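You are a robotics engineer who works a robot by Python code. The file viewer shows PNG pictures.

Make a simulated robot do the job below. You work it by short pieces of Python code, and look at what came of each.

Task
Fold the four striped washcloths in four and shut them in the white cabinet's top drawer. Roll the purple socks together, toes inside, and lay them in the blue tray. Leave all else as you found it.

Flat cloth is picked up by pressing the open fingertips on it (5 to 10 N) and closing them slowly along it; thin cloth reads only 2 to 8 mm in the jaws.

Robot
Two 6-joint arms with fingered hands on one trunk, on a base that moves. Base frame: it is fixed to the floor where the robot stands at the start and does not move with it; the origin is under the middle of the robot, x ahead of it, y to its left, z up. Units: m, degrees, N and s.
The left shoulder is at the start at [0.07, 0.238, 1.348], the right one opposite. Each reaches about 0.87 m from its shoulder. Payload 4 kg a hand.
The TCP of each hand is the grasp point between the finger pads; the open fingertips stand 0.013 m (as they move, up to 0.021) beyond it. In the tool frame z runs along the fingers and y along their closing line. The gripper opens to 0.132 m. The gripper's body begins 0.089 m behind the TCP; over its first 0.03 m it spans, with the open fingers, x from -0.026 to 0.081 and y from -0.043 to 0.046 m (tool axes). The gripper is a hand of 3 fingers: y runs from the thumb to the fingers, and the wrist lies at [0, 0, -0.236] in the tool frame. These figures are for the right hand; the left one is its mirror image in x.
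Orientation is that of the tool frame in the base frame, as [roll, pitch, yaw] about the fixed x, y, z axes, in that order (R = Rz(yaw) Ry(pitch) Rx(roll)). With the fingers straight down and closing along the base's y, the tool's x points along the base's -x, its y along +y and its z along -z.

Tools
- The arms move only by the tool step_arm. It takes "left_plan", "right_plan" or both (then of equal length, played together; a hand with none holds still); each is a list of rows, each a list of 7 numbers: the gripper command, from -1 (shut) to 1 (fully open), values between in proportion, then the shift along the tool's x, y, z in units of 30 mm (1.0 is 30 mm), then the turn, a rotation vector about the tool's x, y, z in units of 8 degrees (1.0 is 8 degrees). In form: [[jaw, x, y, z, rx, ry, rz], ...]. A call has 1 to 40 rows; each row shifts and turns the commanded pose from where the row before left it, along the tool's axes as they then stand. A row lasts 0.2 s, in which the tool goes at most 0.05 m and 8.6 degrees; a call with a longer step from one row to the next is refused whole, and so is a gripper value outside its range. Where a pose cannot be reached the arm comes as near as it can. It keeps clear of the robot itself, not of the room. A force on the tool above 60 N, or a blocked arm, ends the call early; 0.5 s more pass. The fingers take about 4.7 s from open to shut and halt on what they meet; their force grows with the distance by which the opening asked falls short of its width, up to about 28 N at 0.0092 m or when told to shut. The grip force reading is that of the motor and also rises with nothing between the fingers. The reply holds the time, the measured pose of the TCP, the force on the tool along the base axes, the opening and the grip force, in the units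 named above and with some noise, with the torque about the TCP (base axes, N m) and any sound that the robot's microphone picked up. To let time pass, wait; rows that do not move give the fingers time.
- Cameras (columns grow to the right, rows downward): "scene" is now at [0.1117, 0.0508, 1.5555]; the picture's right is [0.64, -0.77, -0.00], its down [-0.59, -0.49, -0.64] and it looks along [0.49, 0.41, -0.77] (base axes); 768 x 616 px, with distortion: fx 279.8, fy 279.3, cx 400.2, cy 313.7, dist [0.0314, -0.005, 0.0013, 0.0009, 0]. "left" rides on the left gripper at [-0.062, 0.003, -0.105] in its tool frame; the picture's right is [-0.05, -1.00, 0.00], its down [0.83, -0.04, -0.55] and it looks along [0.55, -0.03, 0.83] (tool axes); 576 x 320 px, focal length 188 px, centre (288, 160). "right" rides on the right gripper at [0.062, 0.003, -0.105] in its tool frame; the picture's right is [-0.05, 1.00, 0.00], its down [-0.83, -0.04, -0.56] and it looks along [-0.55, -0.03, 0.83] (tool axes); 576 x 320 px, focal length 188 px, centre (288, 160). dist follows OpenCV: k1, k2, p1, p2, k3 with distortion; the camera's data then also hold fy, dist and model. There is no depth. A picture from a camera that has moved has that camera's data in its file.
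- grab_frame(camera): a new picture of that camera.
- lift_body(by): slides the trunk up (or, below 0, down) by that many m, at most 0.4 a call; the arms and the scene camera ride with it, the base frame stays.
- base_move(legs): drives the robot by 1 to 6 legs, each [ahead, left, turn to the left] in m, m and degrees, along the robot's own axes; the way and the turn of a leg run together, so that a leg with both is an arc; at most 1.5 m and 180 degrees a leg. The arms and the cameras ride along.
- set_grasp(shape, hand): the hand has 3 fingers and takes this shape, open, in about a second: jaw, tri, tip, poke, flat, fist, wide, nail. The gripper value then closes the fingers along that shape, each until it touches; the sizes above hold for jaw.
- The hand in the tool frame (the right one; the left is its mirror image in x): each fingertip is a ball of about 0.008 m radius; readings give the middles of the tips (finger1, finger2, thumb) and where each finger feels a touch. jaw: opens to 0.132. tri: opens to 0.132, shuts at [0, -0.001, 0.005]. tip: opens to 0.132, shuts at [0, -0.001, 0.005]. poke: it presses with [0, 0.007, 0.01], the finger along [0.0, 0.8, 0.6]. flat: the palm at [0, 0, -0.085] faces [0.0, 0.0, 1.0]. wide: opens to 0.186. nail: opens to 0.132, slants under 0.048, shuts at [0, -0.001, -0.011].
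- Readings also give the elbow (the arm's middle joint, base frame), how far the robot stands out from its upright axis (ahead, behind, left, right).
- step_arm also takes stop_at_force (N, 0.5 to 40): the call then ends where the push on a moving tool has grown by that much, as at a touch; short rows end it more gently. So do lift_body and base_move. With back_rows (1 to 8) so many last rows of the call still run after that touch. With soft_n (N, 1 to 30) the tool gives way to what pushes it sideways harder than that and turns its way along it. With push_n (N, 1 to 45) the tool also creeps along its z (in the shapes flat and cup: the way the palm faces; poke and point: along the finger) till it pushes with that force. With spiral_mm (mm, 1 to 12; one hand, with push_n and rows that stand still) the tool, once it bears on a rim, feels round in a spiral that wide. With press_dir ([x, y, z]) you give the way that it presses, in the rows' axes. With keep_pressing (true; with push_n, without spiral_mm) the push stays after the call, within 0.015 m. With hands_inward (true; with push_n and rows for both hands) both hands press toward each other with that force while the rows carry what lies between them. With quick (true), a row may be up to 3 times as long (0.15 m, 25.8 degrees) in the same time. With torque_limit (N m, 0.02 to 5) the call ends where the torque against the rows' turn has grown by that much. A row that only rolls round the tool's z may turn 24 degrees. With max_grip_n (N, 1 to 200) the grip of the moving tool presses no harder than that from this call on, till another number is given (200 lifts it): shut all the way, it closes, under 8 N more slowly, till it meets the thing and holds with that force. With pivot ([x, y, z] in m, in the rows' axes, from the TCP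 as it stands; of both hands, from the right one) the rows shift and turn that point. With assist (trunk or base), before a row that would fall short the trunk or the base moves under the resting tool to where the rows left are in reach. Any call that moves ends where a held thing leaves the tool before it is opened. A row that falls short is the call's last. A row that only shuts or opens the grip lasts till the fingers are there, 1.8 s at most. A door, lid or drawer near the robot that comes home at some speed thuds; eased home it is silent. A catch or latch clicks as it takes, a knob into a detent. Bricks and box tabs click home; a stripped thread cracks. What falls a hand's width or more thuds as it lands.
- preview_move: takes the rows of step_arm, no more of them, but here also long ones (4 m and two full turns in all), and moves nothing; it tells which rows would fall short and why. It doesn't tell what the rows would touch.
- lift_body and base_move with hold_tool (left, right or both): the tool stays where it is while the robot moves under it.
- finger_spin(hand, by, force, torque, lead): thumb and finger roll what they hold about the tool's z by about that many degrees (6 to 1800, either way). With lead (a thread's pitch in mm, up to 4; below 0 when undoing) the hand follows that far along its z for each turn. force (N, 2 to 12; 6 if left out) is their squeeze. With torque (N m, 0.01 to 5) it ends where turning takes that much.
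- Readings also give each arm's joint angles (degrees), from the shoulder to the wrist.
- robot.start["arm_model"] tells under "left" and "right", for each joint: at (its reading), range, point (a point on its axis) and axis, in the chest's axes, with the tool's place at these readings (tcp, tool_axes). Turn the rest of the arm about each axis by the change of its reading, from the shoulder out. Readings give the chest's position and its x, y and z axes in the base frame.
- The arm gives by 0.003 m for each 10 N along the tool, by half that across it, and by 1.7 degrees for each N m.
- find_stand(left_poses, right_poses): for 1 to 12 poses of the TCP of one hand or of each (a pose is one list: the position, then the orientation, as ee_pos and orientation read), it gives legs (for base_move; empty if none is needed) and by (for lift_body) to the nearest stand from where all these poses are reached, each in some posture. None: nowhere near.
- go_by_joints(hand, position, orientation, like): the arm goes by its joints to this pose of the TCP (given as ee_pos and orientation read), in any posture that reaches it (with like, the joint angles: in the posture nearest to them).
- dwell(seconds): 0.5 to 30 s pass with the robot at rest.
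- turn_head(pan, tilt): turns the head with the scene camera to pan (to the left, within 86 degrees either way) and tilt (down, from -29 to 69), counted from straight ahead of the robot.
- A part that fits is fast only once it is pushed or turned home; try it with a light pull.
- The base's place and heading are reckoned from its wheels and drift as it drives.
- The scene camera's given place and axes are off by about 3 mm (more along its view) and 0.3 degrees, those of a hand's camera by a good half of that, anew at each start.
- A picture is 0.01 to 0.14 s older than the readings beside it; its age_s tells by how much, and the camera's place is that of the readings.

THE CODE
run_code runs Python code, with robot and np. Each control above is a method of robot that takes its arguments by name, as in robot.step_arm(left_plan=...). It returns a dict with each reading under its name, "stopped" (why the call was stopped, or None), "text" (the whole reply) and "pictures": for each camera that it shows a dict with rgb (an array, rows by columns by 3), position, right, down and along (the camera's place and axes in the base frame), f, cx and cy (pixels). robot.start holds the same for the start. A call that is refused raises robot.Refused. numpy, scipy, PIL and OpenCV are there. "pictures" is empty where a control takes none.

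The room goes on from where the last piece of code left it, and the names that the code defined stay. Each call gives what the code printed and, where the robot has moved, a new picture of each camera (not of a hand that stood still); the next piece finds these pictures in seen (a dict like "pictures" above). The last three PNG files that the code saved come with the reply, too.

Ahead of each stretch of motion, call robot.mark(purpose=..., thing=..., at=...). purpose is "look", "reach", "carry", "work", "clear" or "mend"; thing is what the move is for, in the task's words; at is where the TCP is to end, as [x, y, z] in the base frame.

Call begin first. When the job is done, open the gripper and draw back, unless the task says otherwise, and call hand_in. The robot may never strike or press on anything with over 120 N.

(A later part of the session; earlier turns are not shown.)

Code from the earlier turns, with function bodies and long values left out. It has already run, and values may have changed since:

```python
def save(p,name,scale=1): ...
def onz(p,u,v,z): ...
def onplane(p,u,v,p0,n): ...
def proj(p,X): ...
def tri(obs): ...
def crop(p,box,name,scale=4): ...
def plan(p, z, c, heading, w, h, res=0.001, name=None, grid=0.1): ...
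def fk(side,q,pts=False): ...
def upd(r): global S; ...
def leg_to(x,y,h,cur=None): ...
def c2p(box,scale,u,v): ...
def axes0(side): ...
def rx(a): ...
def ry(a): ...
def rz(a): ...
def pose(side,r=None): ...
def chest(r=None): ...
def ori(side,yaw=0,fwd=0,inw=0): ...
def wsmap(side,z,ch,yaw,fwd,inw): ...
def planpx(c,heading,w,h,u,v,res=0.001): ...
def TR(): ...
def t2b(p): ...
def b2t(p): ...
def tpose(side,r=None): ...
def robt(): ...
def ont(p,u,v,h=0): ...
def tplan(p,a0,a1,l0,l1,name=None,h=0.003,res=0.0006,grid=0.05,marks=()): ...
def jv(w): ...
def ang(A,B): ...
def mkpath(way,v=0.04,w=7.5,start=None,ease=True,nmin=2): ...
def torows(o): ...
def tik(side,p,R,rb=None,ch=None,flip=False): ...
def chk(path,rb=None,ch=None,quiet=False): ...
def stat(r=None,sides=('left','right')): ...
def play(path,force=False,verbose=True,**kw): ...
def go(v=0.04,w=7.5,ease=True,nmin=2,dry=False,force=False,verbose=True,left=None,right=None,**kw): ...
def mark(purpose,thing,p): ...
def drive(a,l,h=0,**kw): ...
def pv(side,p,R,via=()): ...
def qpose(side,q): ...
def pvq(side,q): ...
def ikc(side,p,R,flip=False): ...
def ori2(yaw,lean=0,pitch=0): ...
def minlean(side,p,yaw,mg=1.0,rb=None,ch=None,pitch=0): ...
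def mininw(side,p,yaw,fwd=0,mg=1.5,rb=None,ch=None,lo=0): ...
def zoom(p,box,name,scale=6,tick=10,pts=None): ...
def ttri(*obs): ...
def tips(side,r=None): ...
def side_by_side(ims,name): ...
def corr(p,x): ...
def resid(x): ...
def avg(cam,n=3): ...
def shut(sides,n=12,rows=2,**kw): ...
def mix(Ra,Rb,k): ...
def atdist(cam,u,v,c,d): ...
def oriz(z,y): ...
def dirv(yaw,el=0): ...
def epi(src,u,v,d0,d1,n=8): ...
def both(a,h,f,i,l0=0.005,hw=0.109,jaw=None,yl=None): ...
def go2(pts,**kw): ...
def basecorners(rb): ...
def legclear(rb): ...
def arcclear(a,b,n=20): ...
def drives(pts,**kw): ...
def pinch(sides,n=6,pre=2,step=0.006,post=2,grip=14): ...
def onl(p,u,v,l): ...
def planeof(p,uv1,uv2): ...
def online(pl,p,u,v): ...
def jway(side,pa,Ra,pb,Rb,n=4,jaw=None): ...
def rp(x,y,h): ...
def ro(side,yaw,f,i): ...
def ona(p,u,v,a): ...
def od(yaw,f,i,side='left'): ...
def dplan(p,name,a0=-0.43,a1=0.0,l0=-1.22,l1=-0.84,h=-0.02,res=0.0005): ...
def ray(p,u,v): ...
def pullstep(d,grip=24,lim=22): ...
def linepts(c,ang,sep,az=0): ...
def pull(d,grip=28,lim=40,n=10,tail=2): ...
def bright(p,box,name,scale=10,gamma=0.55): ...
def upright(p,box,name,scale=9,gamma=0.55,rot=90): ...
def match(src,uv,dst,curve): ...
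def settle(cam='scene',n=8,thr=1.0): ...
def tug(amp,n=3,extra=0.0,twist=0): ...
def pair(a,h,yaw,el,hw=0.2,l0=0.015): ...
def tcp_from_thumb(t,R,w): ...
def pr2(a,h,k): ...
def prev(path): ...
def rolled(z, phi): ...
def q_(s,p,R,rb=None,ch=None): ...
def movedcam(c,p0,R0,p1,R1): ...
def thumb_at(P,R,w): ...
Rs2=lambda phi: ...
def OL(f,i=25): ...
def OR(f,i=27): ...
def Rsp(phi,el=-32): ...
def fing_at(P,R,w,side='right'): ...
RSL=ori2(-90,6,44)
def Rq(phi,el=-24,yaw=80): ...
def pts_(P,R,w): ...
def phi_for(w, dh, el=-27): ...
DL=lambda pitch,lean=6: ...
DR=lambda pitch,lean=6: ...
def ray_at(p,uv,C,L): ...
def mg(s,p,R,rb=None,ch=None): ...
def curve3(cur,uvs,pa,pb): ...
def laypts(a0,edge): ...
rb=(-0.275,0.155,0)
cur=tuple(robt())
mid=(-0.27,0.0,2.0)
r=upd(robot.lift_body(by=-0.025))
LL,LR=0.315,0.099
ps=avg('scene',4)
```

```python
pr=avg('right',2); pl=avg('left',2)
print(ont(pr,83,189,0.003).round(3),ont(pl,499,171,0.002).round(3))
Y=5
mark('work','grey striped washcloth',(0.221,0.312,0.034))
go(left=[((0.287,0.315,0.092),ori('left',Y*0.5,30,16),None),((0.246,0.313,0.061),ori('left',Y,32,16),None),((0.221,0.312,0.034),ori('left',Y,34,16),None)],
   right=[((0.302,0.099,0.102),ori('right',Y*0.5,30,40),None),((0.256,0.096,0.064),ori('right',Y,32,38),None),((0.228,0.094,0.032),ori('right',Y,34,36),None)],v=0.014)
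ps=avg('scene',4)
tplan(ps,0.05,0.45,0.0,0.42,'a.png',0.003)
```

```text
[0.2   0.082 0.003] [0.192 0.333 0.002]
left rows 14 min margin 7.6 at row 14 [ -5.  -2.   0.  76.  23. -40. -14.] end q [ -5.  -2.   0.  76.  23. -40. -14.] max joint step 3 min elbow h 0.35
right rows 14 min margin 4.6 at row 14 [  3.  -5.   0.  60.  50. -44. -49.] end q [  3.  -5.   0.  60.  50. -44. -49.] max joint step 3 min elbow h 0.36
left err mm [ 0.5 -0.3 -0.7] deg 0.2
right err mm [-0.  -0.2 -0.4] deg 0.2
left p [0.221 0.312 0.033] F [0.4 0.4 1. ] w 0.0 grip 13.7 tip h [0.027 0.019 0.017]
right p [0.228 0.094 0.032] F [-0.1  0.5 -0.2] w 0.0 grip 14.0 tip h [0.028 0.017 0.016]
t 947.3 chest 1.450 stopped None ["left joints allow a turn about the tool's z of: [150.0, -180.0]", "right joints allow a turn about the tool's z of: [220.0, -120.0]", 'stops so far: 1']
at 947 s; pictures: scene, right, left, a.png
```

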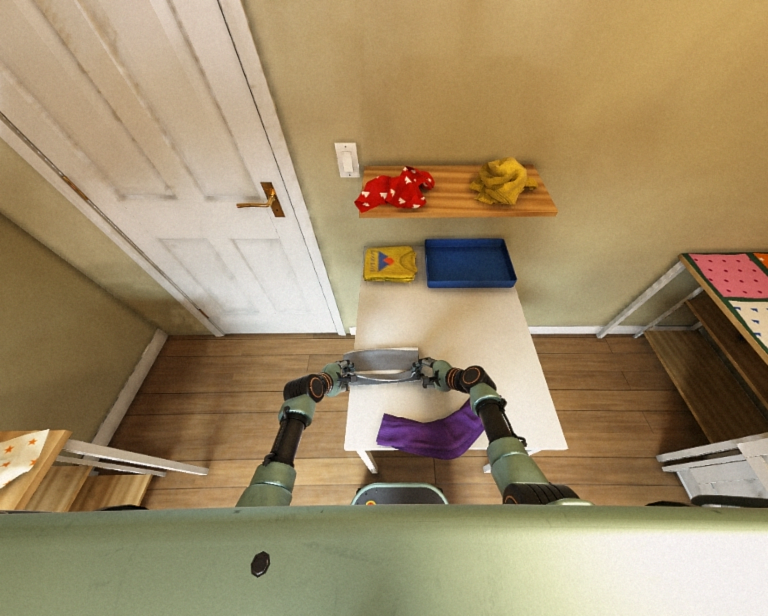

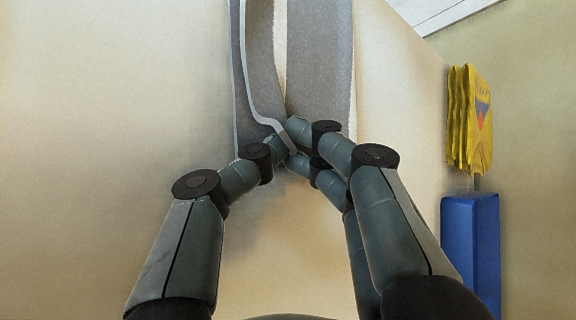

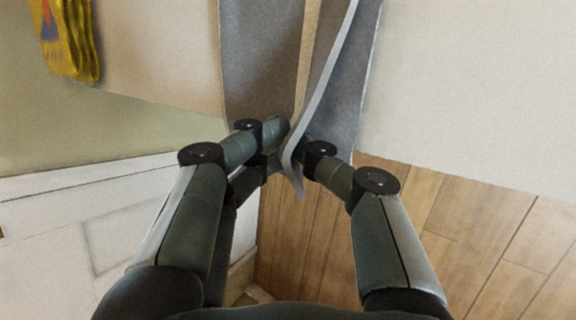

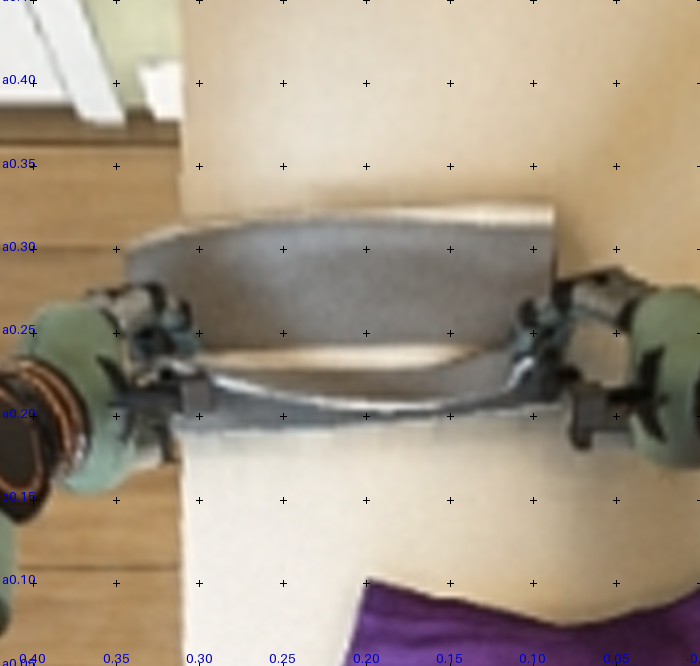

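```python
pL,RL0=tpose('left'); pR,RR0=tpose('right')
mark('clear','grey striped washcloth',pL+np.array([-0.05,0,0.06]))
go(left=[(pL+[-0.002,0,0],RL0,0.02),(pL+[-0.045,-0.004,0.002],RL0,0.022),(pL+[-0.058,0.005,0.06],RL0,0.03)],
   right=[(pR+[-0.002,0,0],RR0,0.02),(pR+[-0.04,-0.004,0.002],RR0,0.022),(pR+[-0.052,-0.015,0.06],RR0,0.03)],v=[0.01,0.012,0.022])
ps=avg('scene',4)
tplan(ps,0.05,0.45,0.0,0.42,'a.png',0.003)
```

```text
left rows 12 min margin 6.8 at row 8 [-13.  -3.   0.  84.  23. -40. -15.] end q [-18.  -2.   0. 100.  20. -49. -10.] max joint step 6 min elbow h 0.35
right rows 12 min margin 4.6 at row 6 [  0.  -5.   0.  64.  49. -44. -48.] end q [-11.  -4.   0.  88.  43. -53. -38.] max joint step 6 min elbow h 0.35
left err mm [-0.2  0.5 -0.3] deg 0.1
right err mm [ 1.   0.8 -0.1] deg 0.0
left p [0.163 0.317 0.093] F [0.3 0.4 0.7] w 0.0291 grip 0.0 tip h [0.097 0.09  0.069]
right p [0.177 0.08  0.092] F [-0.5  0.3 -0.4] w 0.0277 grip 0.1 tip h [0.099 0.089 0.066]
t 951.7 chest 1.450 stopped None ["left joints allow a turn about the tool's z of: [160.0, -180.0]", "right joints allow a turn about the tool's z of: [210.0, -130.0]", 'stops so far: 1']
at 952 s; pictures: scene, right, left, a.png
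```

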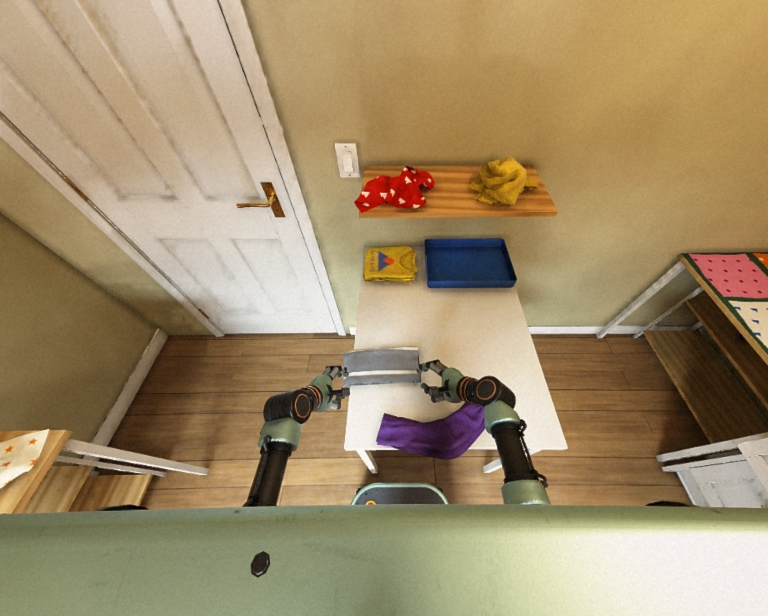

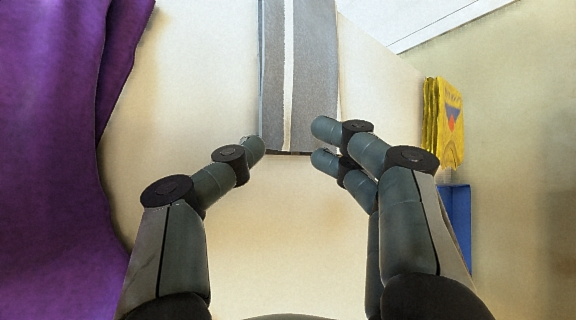

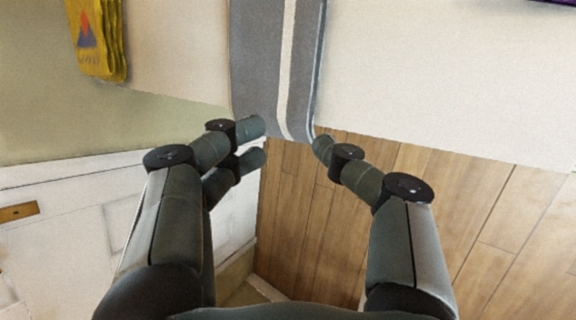

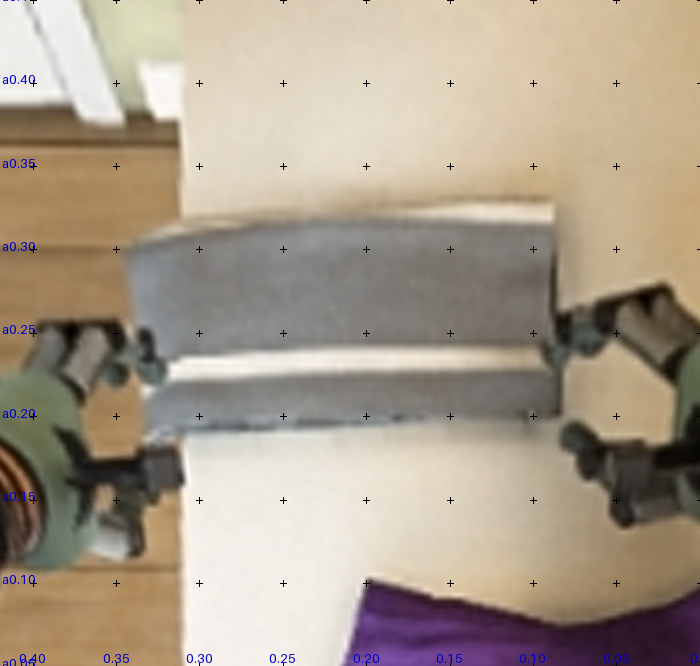

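```python
AS=0.247
w0=0.058
q1=thumb_at((AS-0.02,0.372,0.045),RSL,w0); q2=thumb_at((AS,0.362,-0.02),RSL,w0)
print(q1,q2)
RRest=ori('right',0,22,22)
pL,RL0=tpose('left'); pR,RR0=tpose('right')
mark('reach','grey striped washcloth',q2)
go(left=[(q1,mix(RL0,RSL,0.85),0.054),(q2,RSL,w0)],right=[((0.175,-0.02,0.20),mix(RR0,RRest,0.85),0.03),((0.175,-0.03,0.215),RRest,0.03)],v=[0.03,0.016])
pl=avg('left',3); ps=avg('scene',3)
save(pl,'a.png',2); tplan(ps,0.05,0.45,0.0,0.45,'b.png',0.003)
```

```text
[0.224 0.347 0.074] [0.244 0.337 0.009]
left rows 17 min margin -32.4 at row 17 None end q None max joint step 11 min elbow h 0.36
right rows 17 min margin 5.7 at row 1 [-11.  -4.   0.  89.  42. -54. -36.] end q [ -9.   9.   0. 116.  30. -84.   2.] max joint step 4 min elbow h 0.35
left rows 17 min margin -32.4 at row 17 None end q None max joint step 11 min elbow h 0.36
right rows 17 min margin 5.7 at row 1 [-11.  -4.   0.  89.  42. -54. -36.] end q [ -9.   9.   0. 116.  30. -84.   2.] max joint step 4 min elbow h 0.35
Traceback (most recent call last):
  File "code366", line 8, in <module>
    go(left=[(q1,mix(RL0,RSL,0.85),0.054),(q2,RSL,w0)],right=[((0.175,-0.02,0.20),mix(RR0,RRest,0.85),0.03),((0.175,-0.03,0.215),RRest,0.03)],v=[0.03,0.016])
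    ~~^^^^^^^^^^^^^^^^^^^^^^^^^^^^^^^^^^^^^^^^^^^^^^^^^^^^^^^^^^^^^^^^^^^^^^^^^^^^^^^^^^^^^^^^^^^^^^^^^^^^^^^^^^^^^^^^^^^^^^^^^^^^^^^^^^^^^^^^^^^^^^^^^^^^^^^
  File "code14", line 83, in go
    return play(path,force=force,verbose=verbose,**kw)
  File "code14", line 68, in play
    chk(path); raise RuntimeError('path not feasible')
               ^^^^^^^^^^^^^^^^^^^^^^^^^^^^^^^^^^^^^^^
RuntimeError: path not feasible
at 952 s; pictures: none, as the robot has not moved
```

```python
dz=np.array([0,0,0.065])
mark('reach','grey striped washcloth',q2)
go(left=[(q2+dz+[-0.02,0.005,0.02],mix(RL0,RSL,0.8),0.054),(q2+dz,RSL,w0)],right=[((0.175,-0.015,0.24),mix(RR0,RRest,0.8),0.03),((0.175,-0.03,0.28),RRest,0.03)],v=0.03)
r=upd(robot.lift_body(by=-0.065)); stat(r,('left','right'))
pl=avg('left',3); ps=avg('scene',3)
save(pl,'a.png',2); tplan(ps,0.05,0.45,0.0,0.45,'b.png',0.003)
```

```text
left rows 14 min margin 9.3 at row 1 [-18.  -0.   0.  99.  23. -49. -13.] end q [  23.   11.    0.   43.   57.  -75. -117.] max joint step 9 min elbow h 0.36
right rows 14 min margin 5.6 at row 1 [-11.  -4.   0.  89.  42. -54. -36.] end q [ -5.  11.   0. 125.  32. -94.   9.] max joint step 4 min elbow h 0.35
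left err mm [-0.3  0.3  0.9] deg 0.3
right err mm [-1.6  0.1  0.3] deg 0.6
left p [0.244 0.338 0.075] F [2.3 2.1 0.4] w 0.0568 grip 0.1 tip h [0.087 0.09  0.038]
right p [ 0.173 -0.03   0.28 ] F [-0.7  0.6  0.2] w 0.0277 grip 0.1 tip h [0.281 0.273 0.259]
t 955.1 chest 1.450 stopped None ["left joints allow a turn about the tool's z of: [50.0, -280.0]", "right joints allow a turn about the tool's z of: [160.0, -180.0]", 'stops so far: 1']
left p [0.244 0.338 0.01 ] F [2.3 2.1 0.1] w 0.0568 grip 0.0 tip h [ 0.021  0.025 -0.028]
right p [ 0.174 -0.029  0.216] F [-0.4  0.6  0.2] w 0.0277 grip 0.1 tip h [0.216 0.208 0.195]
t 956.5 chest 1.385 stopped None ['stops so far: 1']
at 956 s; pictures: scene, right, left, a.png, b.png
```

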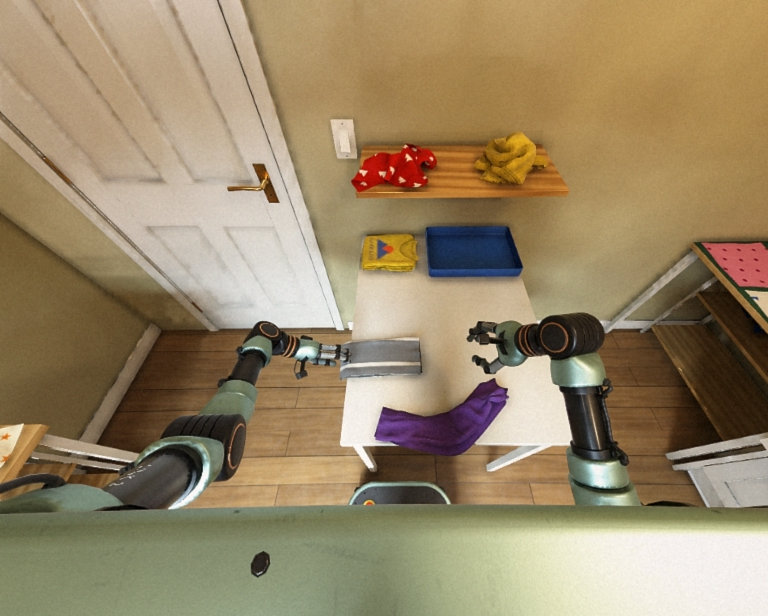

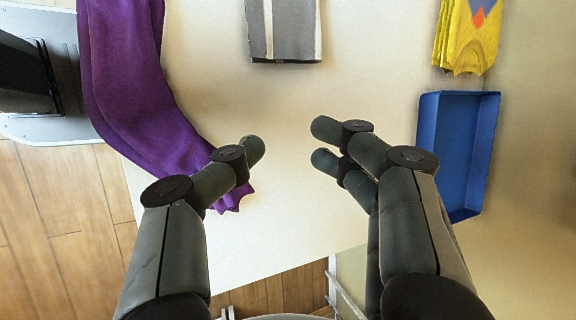

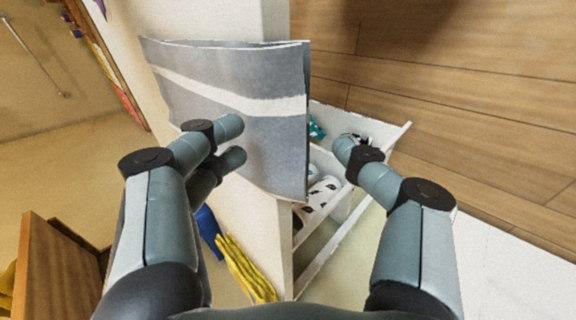

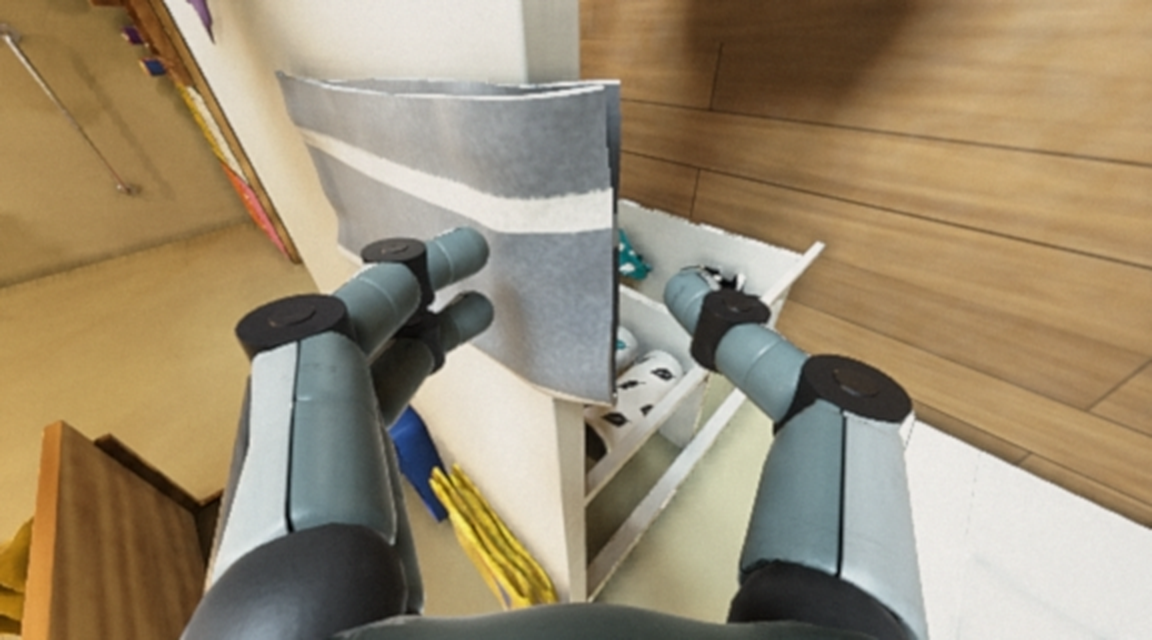

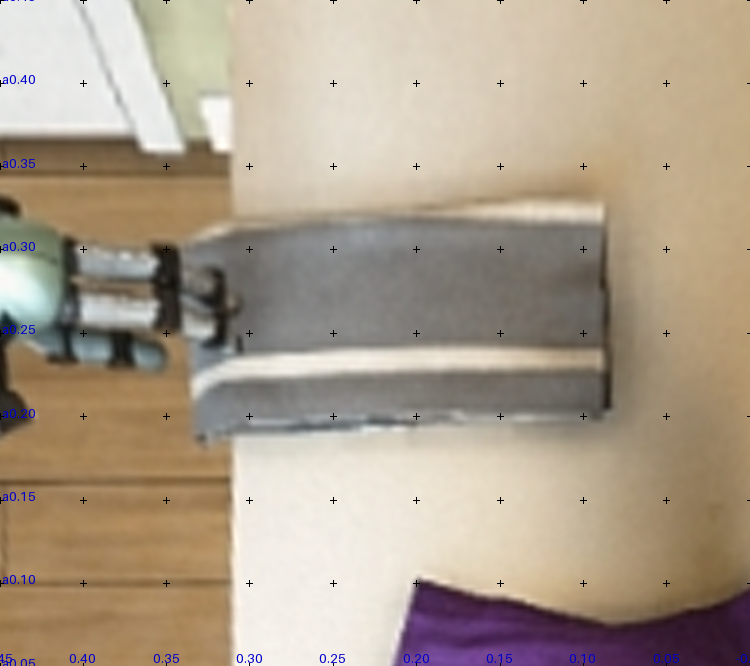

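```python
print([ont(pl,*uv,0.001).round(4) for uv in [(261,10),(262.5,38),(277.5,210),(284,295)]])
print('near corner',ttri((pl,310,41),(ps,339.5,379)))
for h in [0,-0.005,-0.01,-0.015]: print(h,[ont(pl,*uv,h).round(3) for uv in [(310,41),(309,100),(307,200)]])
print(tips('left'))
```

```text
[array([0.174, 0.312, 0.001]), array([0.186, 0.312, 0.001]), array([0.34 , 0.312, 0.001]), array([0.609, 0.31 , 0.001])]
near corner (array([ 0.188,  0.335, -0.011]), array([3.1, 0.5]))
0 [array([0.186, 0.344, 0.   ]), array([0.213, 0.346, 0.   ]), array([0.294, 0.349, 0.   ])]
-0.005 [array([ 0.186,  0.34 , -0.005]), array([ 0.215,  0.342, -0.005]), array([ 0.301,  0.345, -0.005])]
-0.01 [array([ 0.187,  0.336, -0.01 ]), array([ 0.218,  0.338, -0.01 ]), array([ 0.309,  0.342, -0.01 ])]
-0.015 [array([ 0.188,  0.333, -0.015]), array([ 0.22 ,  0.334, -0.015]), array([ 0.316,  0.338, -0.015])]
[[ 0.23   0.306  0.03 ]
 [ 0.254  0.307  0.033]
 [ 0.247  0.362 -0.02 ]]
at 956 s; pictures: none, as the robot has not moved
```

```python
W=[((0.350,-0.027),0.066),((0.3237,-0.027),0.066),((0.3228,0.009),0.058),((0.3165,0.016),0.05),((0.3105,0.018),0.042)]
pts=[(thumb_at((AS+0.002,l,h),RSL,w),RSL,w) for (l,h),w in W]
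mark('reach','grey striped washcloth',pts[-1][0])
go(left=pts,v=0.009)
pl=avg('left',3); ps=avg('scene',3)
save(pl,'a.png',2); tplan(ps,0.05,0.45,0.0,0.45,'b.png',0.003)
```

```text
left rows 13 min margin 17.5 at row 13 [  18.    7.    0.   57.   53.  -79. -107.] end q [  18.    7.    0.   57.   53.  -79. -107.] max joint step 4 min elbow h 0.32
left err mm [-0.3  0.3 -0.2] deg 0.1
left p [0.246 0.292 0.041] F [2.8 2.8 0.2] w 0.0406 grip 0.1 tip h [0.047 0.05  0.013]
t 959.5 chest 1.385 stopped None ["left joints allow a turn about the tool's z of: [60.0, -280.0]", 'stops so far: 1']
at 960 s; pictures: scene, left, a.png, b.png
```

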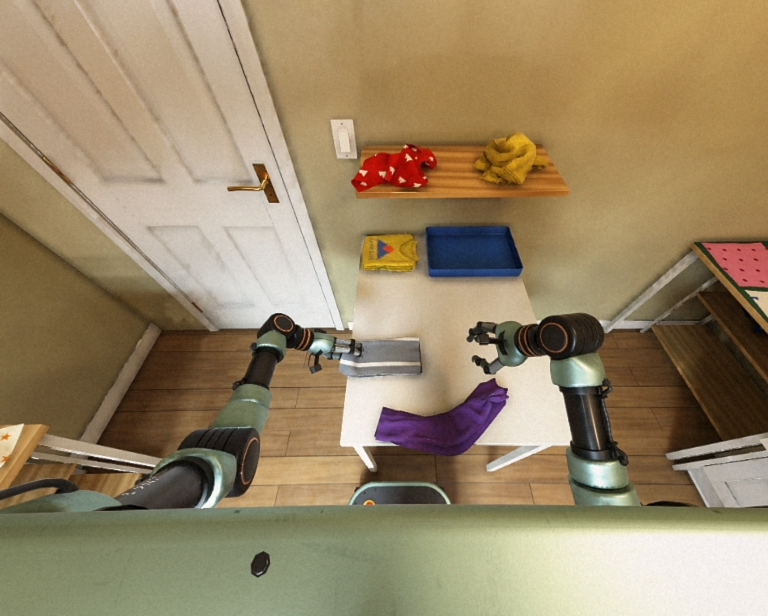

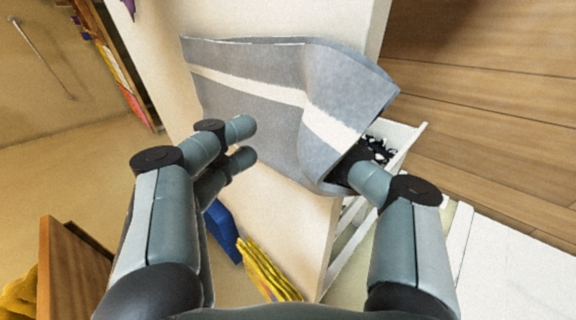

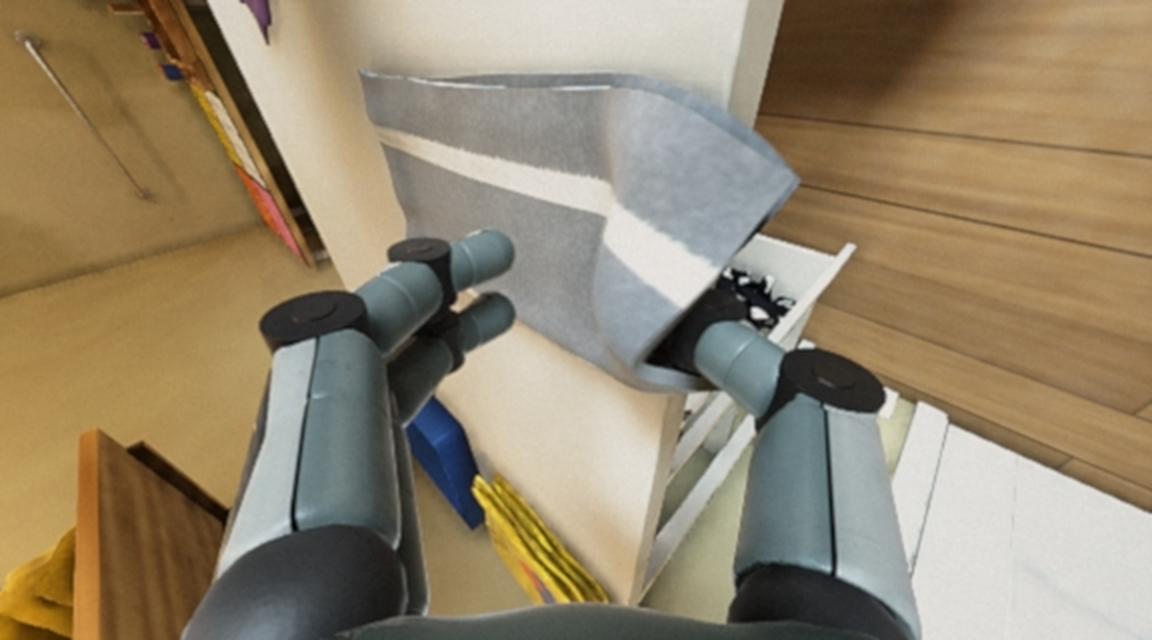

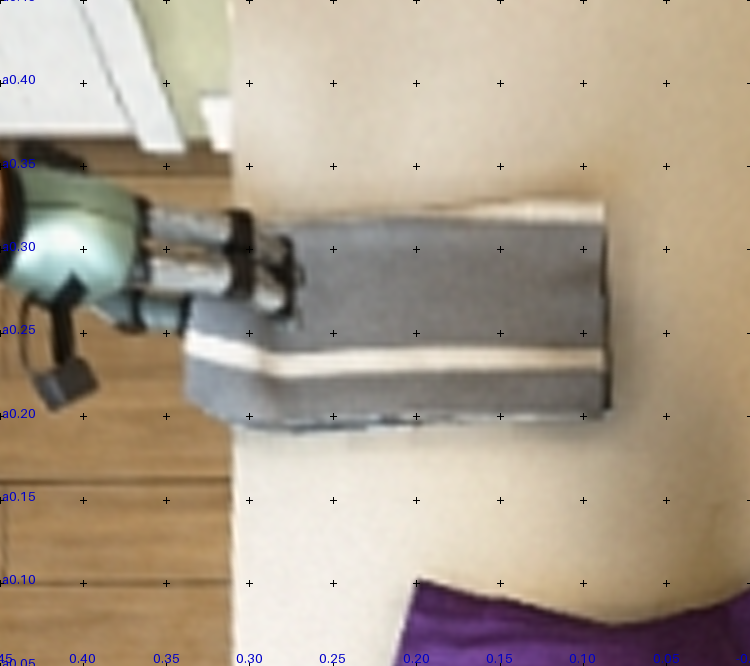

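```python
T=(AS+0.002,0.311,0.019)
mark('work','grey striped washcloth',thumb_at(T,RSL,0.006))
go(left=[(thumb_at(T,RSL,0.013),RSL,0.013)],v=0.004,verbose=False)
shut(['left'],14)
pl=avg('left',3)
save(pl,'a.png',2)
```

```text
left p [0.248 0.302 0.033] F [2.6 2.2 0.4] w 0.0101 grip 14.0 tip h [0.028 0.031 0.016]
t 962.5 chest 1.385 stopped None ['left_mean force: [-2.42, 2.58, 0.29]', 'right_mean force: [-0.6, -0.62, 0.19]', "left joints allow a turn about the tool's z of: [60.0, -280.0]", 'stops so far: 1']
at 963 s; pictures: scene, left, a.png
```

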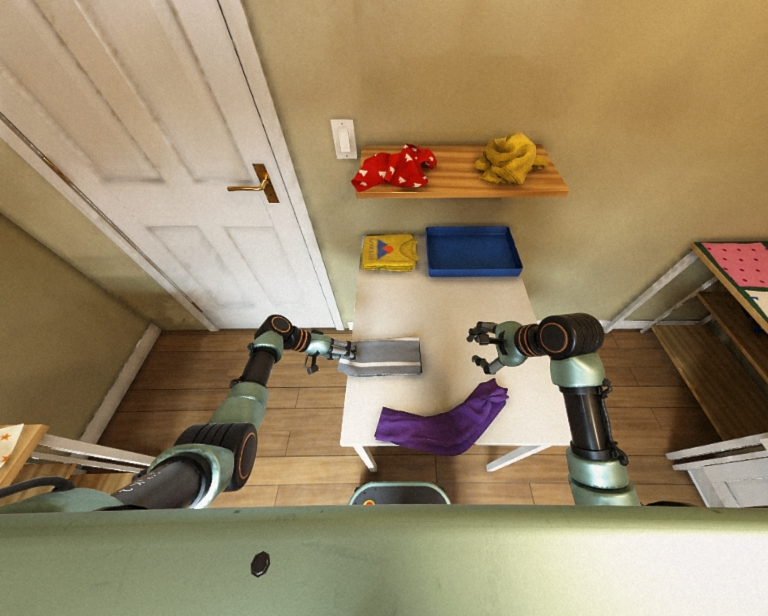

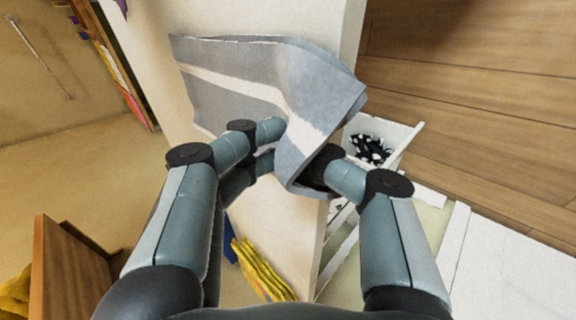

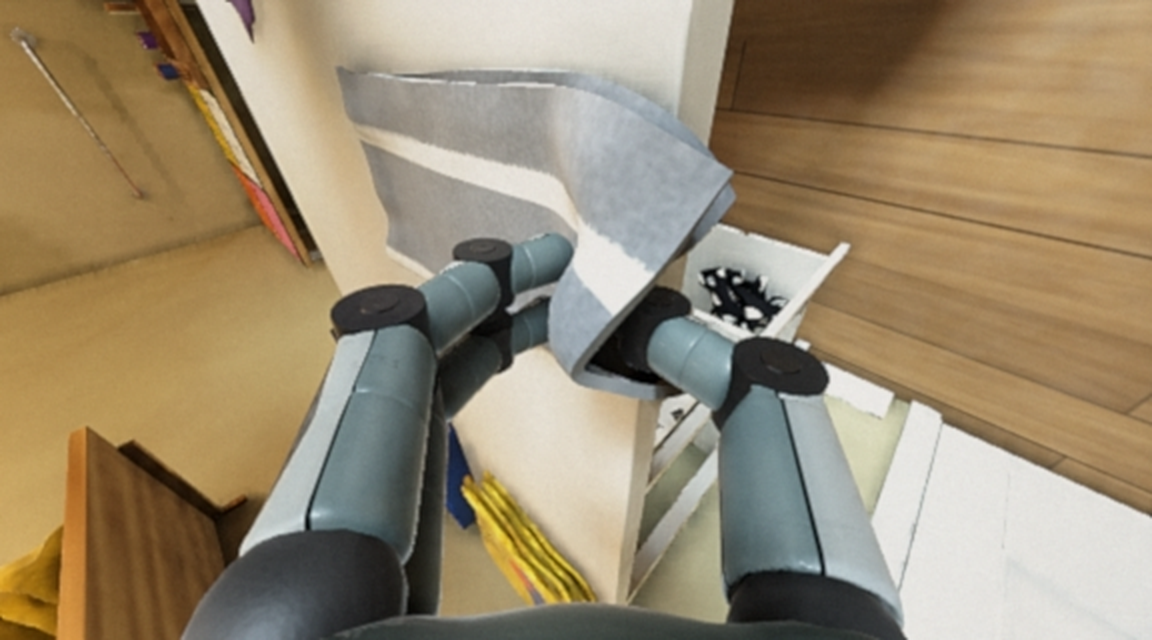

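```python
for p,R in [((0.20,0.38,0.27),ori2(-90,16,12)),((0.20,0.36,0.27),ori2(-90,16,20)),((0.20,0.38,0.27),ori2(-90,22,10)),((0.20,0.38,0.27),ori('left',0,18,4))]:
    print(q_('left',p,R))
for rb in [(-0.435,-0.57,-92),(-0.38,-0.57,-90),(-0.33,-0.57,-90)]:
  for ch in [1.385,1.44]:
    o2=[mg('left',p,DL(pt,8),rb,ch) for p,pt in [((-0.16,-1.05,0.33),5),((-0.16,-1.05,0.22),0),((-0.01,-1.05,0.095),-20),((-0.11,-1.05,0.025),0),((-0.17,-1.05,0.035),-24)]]
    o1=[mg('left',p,rz(np.radians(-90))@ori('left',0,f,2),rb,ch) for p,f in [((-0.082,-0.92,0.33),15),((-0.082,-0.92,0.22),15),((-0.082,-1.09,0.09),35),((-0.082,-0.99,0.025),5),((-0.082,-0.95,0.03),5)]]
    print(rb,ch,o2,o1)
```

```text
[   9   13    0  123   27 -113  -77] m2
[   9   16    0  122   39 -108  -73] m7
[   5   12    0  127   22 -108  -79] m7
[   9    2    0  125    7 -116    3] m-1
(-0.435, -0.57, -92) 1.385 [-14, 0, 26, 25, 2] [-99, -99, 36, 33, 36]
(-0.435, -0.57, -92) 1.44 [-5, 10, 27, 22, 3] [-99, 15, 31, 29, 31]
(-0.38, -0.57, -90) 1.385 [-19, -1, 18, 14, -7] [-3, 6, 23, 21, 23]
(-0.38, -0.57, -90) 1.44 [-10, 6, 17, 14, -5] [0, 13, 20, 19, 21]
(-0.33, -0.57, -90) 1.385 [-18, -7, 10, 7, -13] [-18, 4, 13, 13, 13]
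(-0.33, -0.57, -90) 1.44 [-9, -5, 10, 7, -10] [-6, 11, 13, 12, 13]
at 963 s; pictures: none, as the robot has not moved
```

```python
RC=ori2(-90,17,17)
mark('carry','grey striped washcloth',(0.215,0.365,0.335))
go(left=[((0.245,0.30,0.11),mix(RSL,RC,0.35),None),((0.23,0.335,0.20),mix(RSL,RC,0.8),None),((0.215,0.365,0.265),RC,None)],v=0.02)
r=upd(robot.lift_body(by=0.07)); stat(r,('left','right'))
ps=avg('scene',3); zoom(ps,(260,290,440,420),'a.png',6)
cur=tuple(robt()); P1=(-0.34,-0.05,-8); P2=(-0.43,-0.31,-50); P3=(-0.41,-0.57,-91)
print(arcclear(cur,P1),arcclear(P1,P2),arcclear(P2,P3))
```

```text
left rows 15 min margin 6.3 at row 15 [  10.   13.    0.  119.   32. -109.  -77.] end q [  10.   13.    0.  119.   32. -109.  -77.] max joint step 8 min elbow h 0.30
left err mm [-0.5  0.6  0.6] deg 0.4
left p [0.215 0.366 0.266] F [0.7 0.6 0.2] w 0.0095 grip 14.0 tip h [0.253 0.26  0.252]
t 966.0 chest 1.385 stopped None ["left joints allow a turn about the tool's z of: [90.0, -240.0]", 'stops so far: 1']
left p [0.215 0.365 0.335] F [0.8 0.5 0.2] w 0.0076 grip 14.1 tip h [0.323 0.329 0.321]
right p [ 0.174 -0.029  0.284] F [-0.8  0.5  0.2] w 0.0277 grip 0.1 tip h [0.284 0.276 0.263]
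t 967.5 chest 1.455 stopped None ['stops so far: 1']
0.033 0.096 0.151
at 968 s; pictures: scene, right, left, a.png
```

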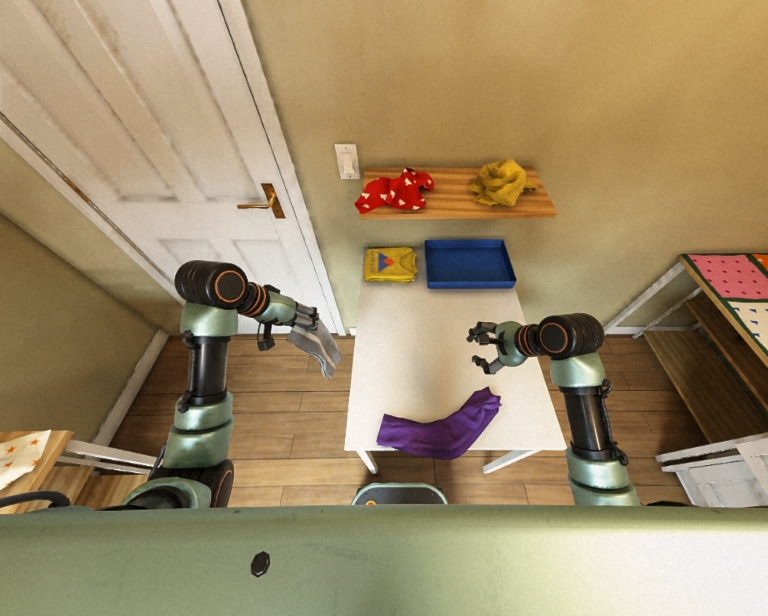

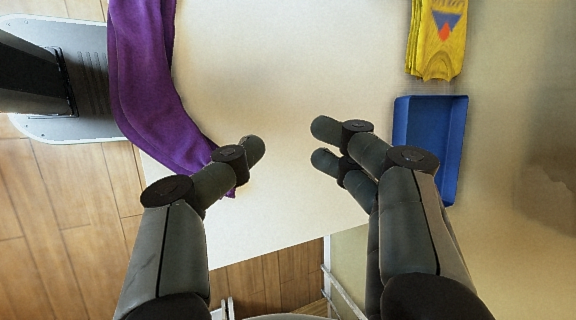

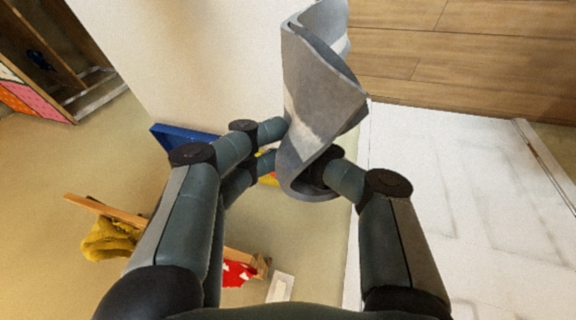

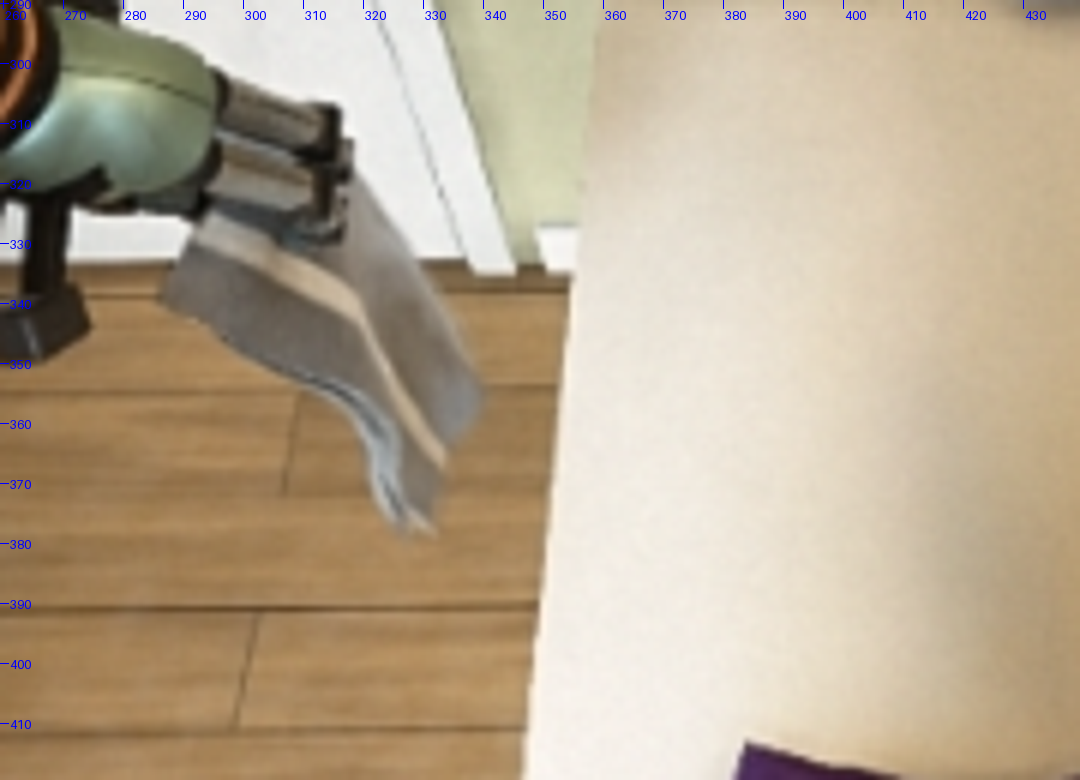

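```python
mark('carry','grey striped washcloth',(-0.2,-1.05,0.335))
r=drives([P1,P2,P3]); stat(r,('left','right'))
settle('scene',4); ps=avg('scene',4)
dplan(ps,'a.png',a0=-0.45,a1=0.08,l0=-1.22,l1=-0.78,h=-0.015,res=0.0006)
```

```text
robot at [ -0.406  -0.557 -90.8  ] None
left p [-0.2   -1.044  0.334] F [ 0.8 -0.4  0.2] w 0.007 grip 14.8 tip h [0.321 0.329 0.322]
right p [-0.594 -1.     0.284] F [0.7 0.7 0.2] w 0.0277 grip 0.0 tip h [0.285 0.277 0.263]
t 974.1 chest 1.455 stopped None ['stops so far: 1']
diff 564; diff 237; diff 11;
at 977 s; pictures: scene, right, left, a.png
```

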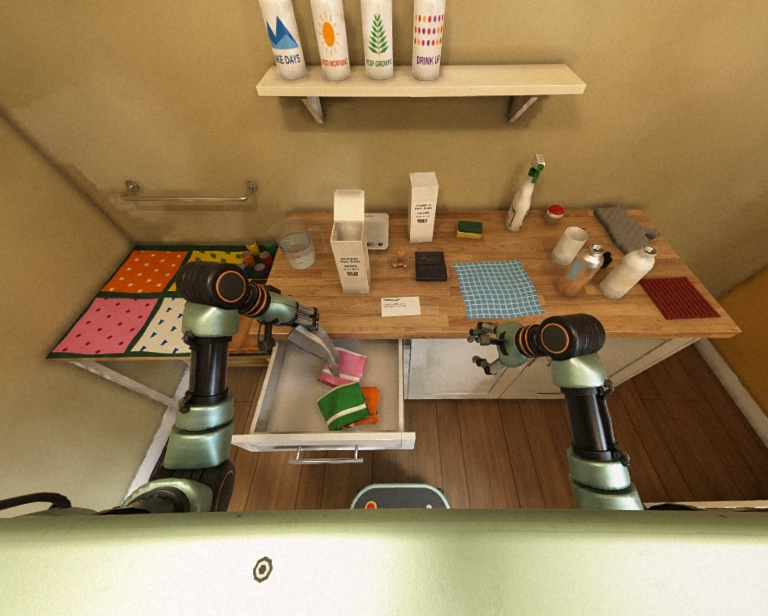

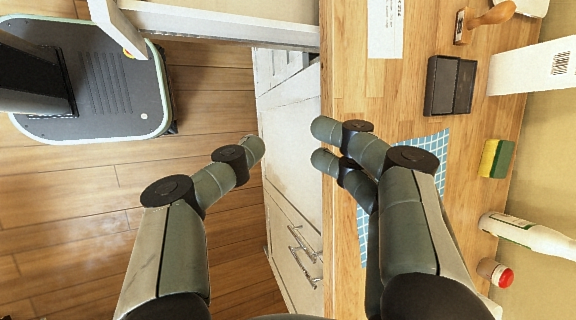

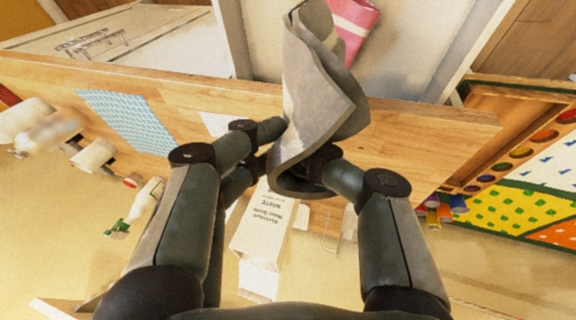

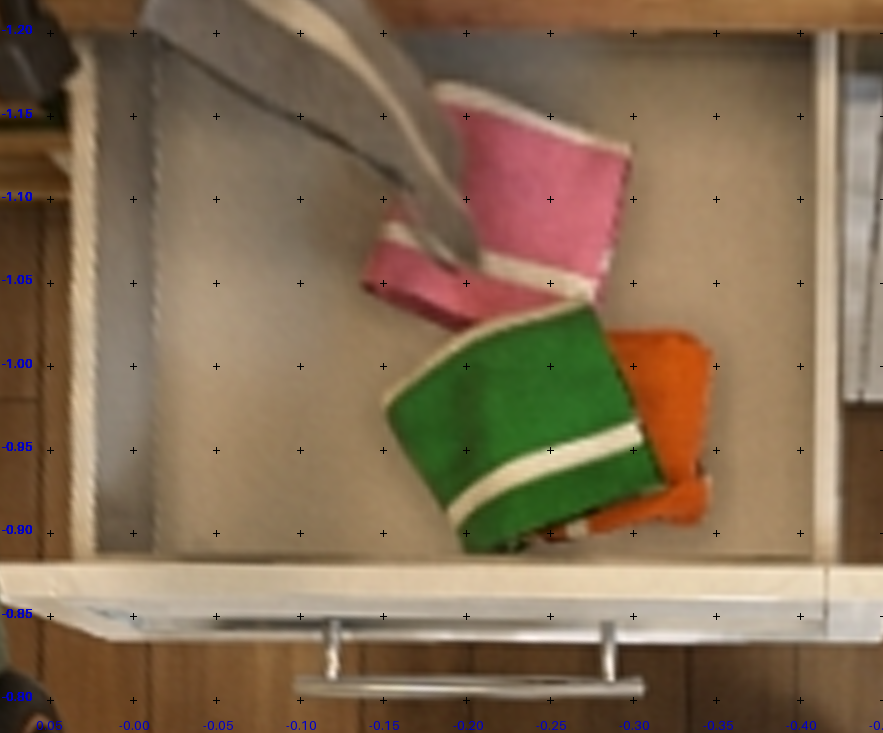

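```python
DF=lambda f,inw=2: rz(np.radians(-90))@ori('left',0,f,inw)
for ch in [1.455,1.42,1.40]:
    print(ch,[q_('left',p,DF(f,4),None,ch) for p,f in [((-0.088,-0.95,0.30),12),((-0.088,-0.94,0.27),10),((-0.088,-0.94,0.225),10),((-0.085,-1.09,0.09),35),((-0.085,-0.99,0.025),5),((-0.085,-0.95,0.03),5)]])
```

```text
1.455 ['[-10  46   0 129  46 -95  29] m15', '[-12  42   0 127  42 -95  25] m17', '[-14  35   0 121  35 -91  18] m23', '[ -2  16   0  81  23 -45  -6] m25', '[  2  14   0  72  19 -70  -5] m23', '[ -5  16   0  81  20 -71  -3] m25']
1.42 ['[ -7  53   0 132  53 -96  34] m12', '[-10  48   0 130  48 -97  30] m14', '[-13  40   0 126  40 -94  23] m18', '[ -3  17   0  89  22 -51  -3] m27', '[  0  16   0  81  20 -77  -3] m25', '[ -7  18   0  89  22 -77   0] m27']
1.4 ['[ -5  56   0 134  57 -97  37] m10', '[ -8  52   0 132  52 -97  34] m12', '[-11  43   0 128  44 -96  26] m16', '[ -4  19   0  93  22 -54  -1] m28', '[  0  17   0  85  21 -80  -1] m26', '[ -8  19   0  94  23 -80   1] m28']
at 977 s; pictures: none, as the robot has not moved
```

```python
pL,RL0=tpose('left')
mark('carry','grey striped washcloth',(-0.086,-0.935,0.245))
go(left=[((-0.125,-0.985,0.32),mix(RL0,DF(8,3),0.65),None),((-0.09,-0.945,0.295),DF(8,3),None),((-0.086,-0.935,0.245),DF(8,3),None)],v=0.014,w=5.5)
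settle('scene',3); ps=avg('scene',4); pl=avg('left',3)
zoom(ps,(210,320,400,470),'a.png',6); save(pl,'b.png',2)
```

```text
left rows 23 min margin 6.7 at row 1 [  10.   14.    0.  119.   32. -108.  -74.] end q [-12.  36.   0. 124.  37. -96.  21.] max joint step 6 min elbow h 0.38
left err mm [ 0.7  1.4 -0. ] deg 0.2
left p [-0.085 -0.934  0.245] F [ 0.1 -0.1  0.1] w 0.0067 grip 14.2 tip h [0.234 0.233 0.234]
t 981.8 chest 1.455 stopped None ["left joints allow a turn about the tool's z of: [190.0, -150.0]", 'stops so far: 1']
diff 0;
at 983 s; pictures: scene, left, a.png, b.png
```

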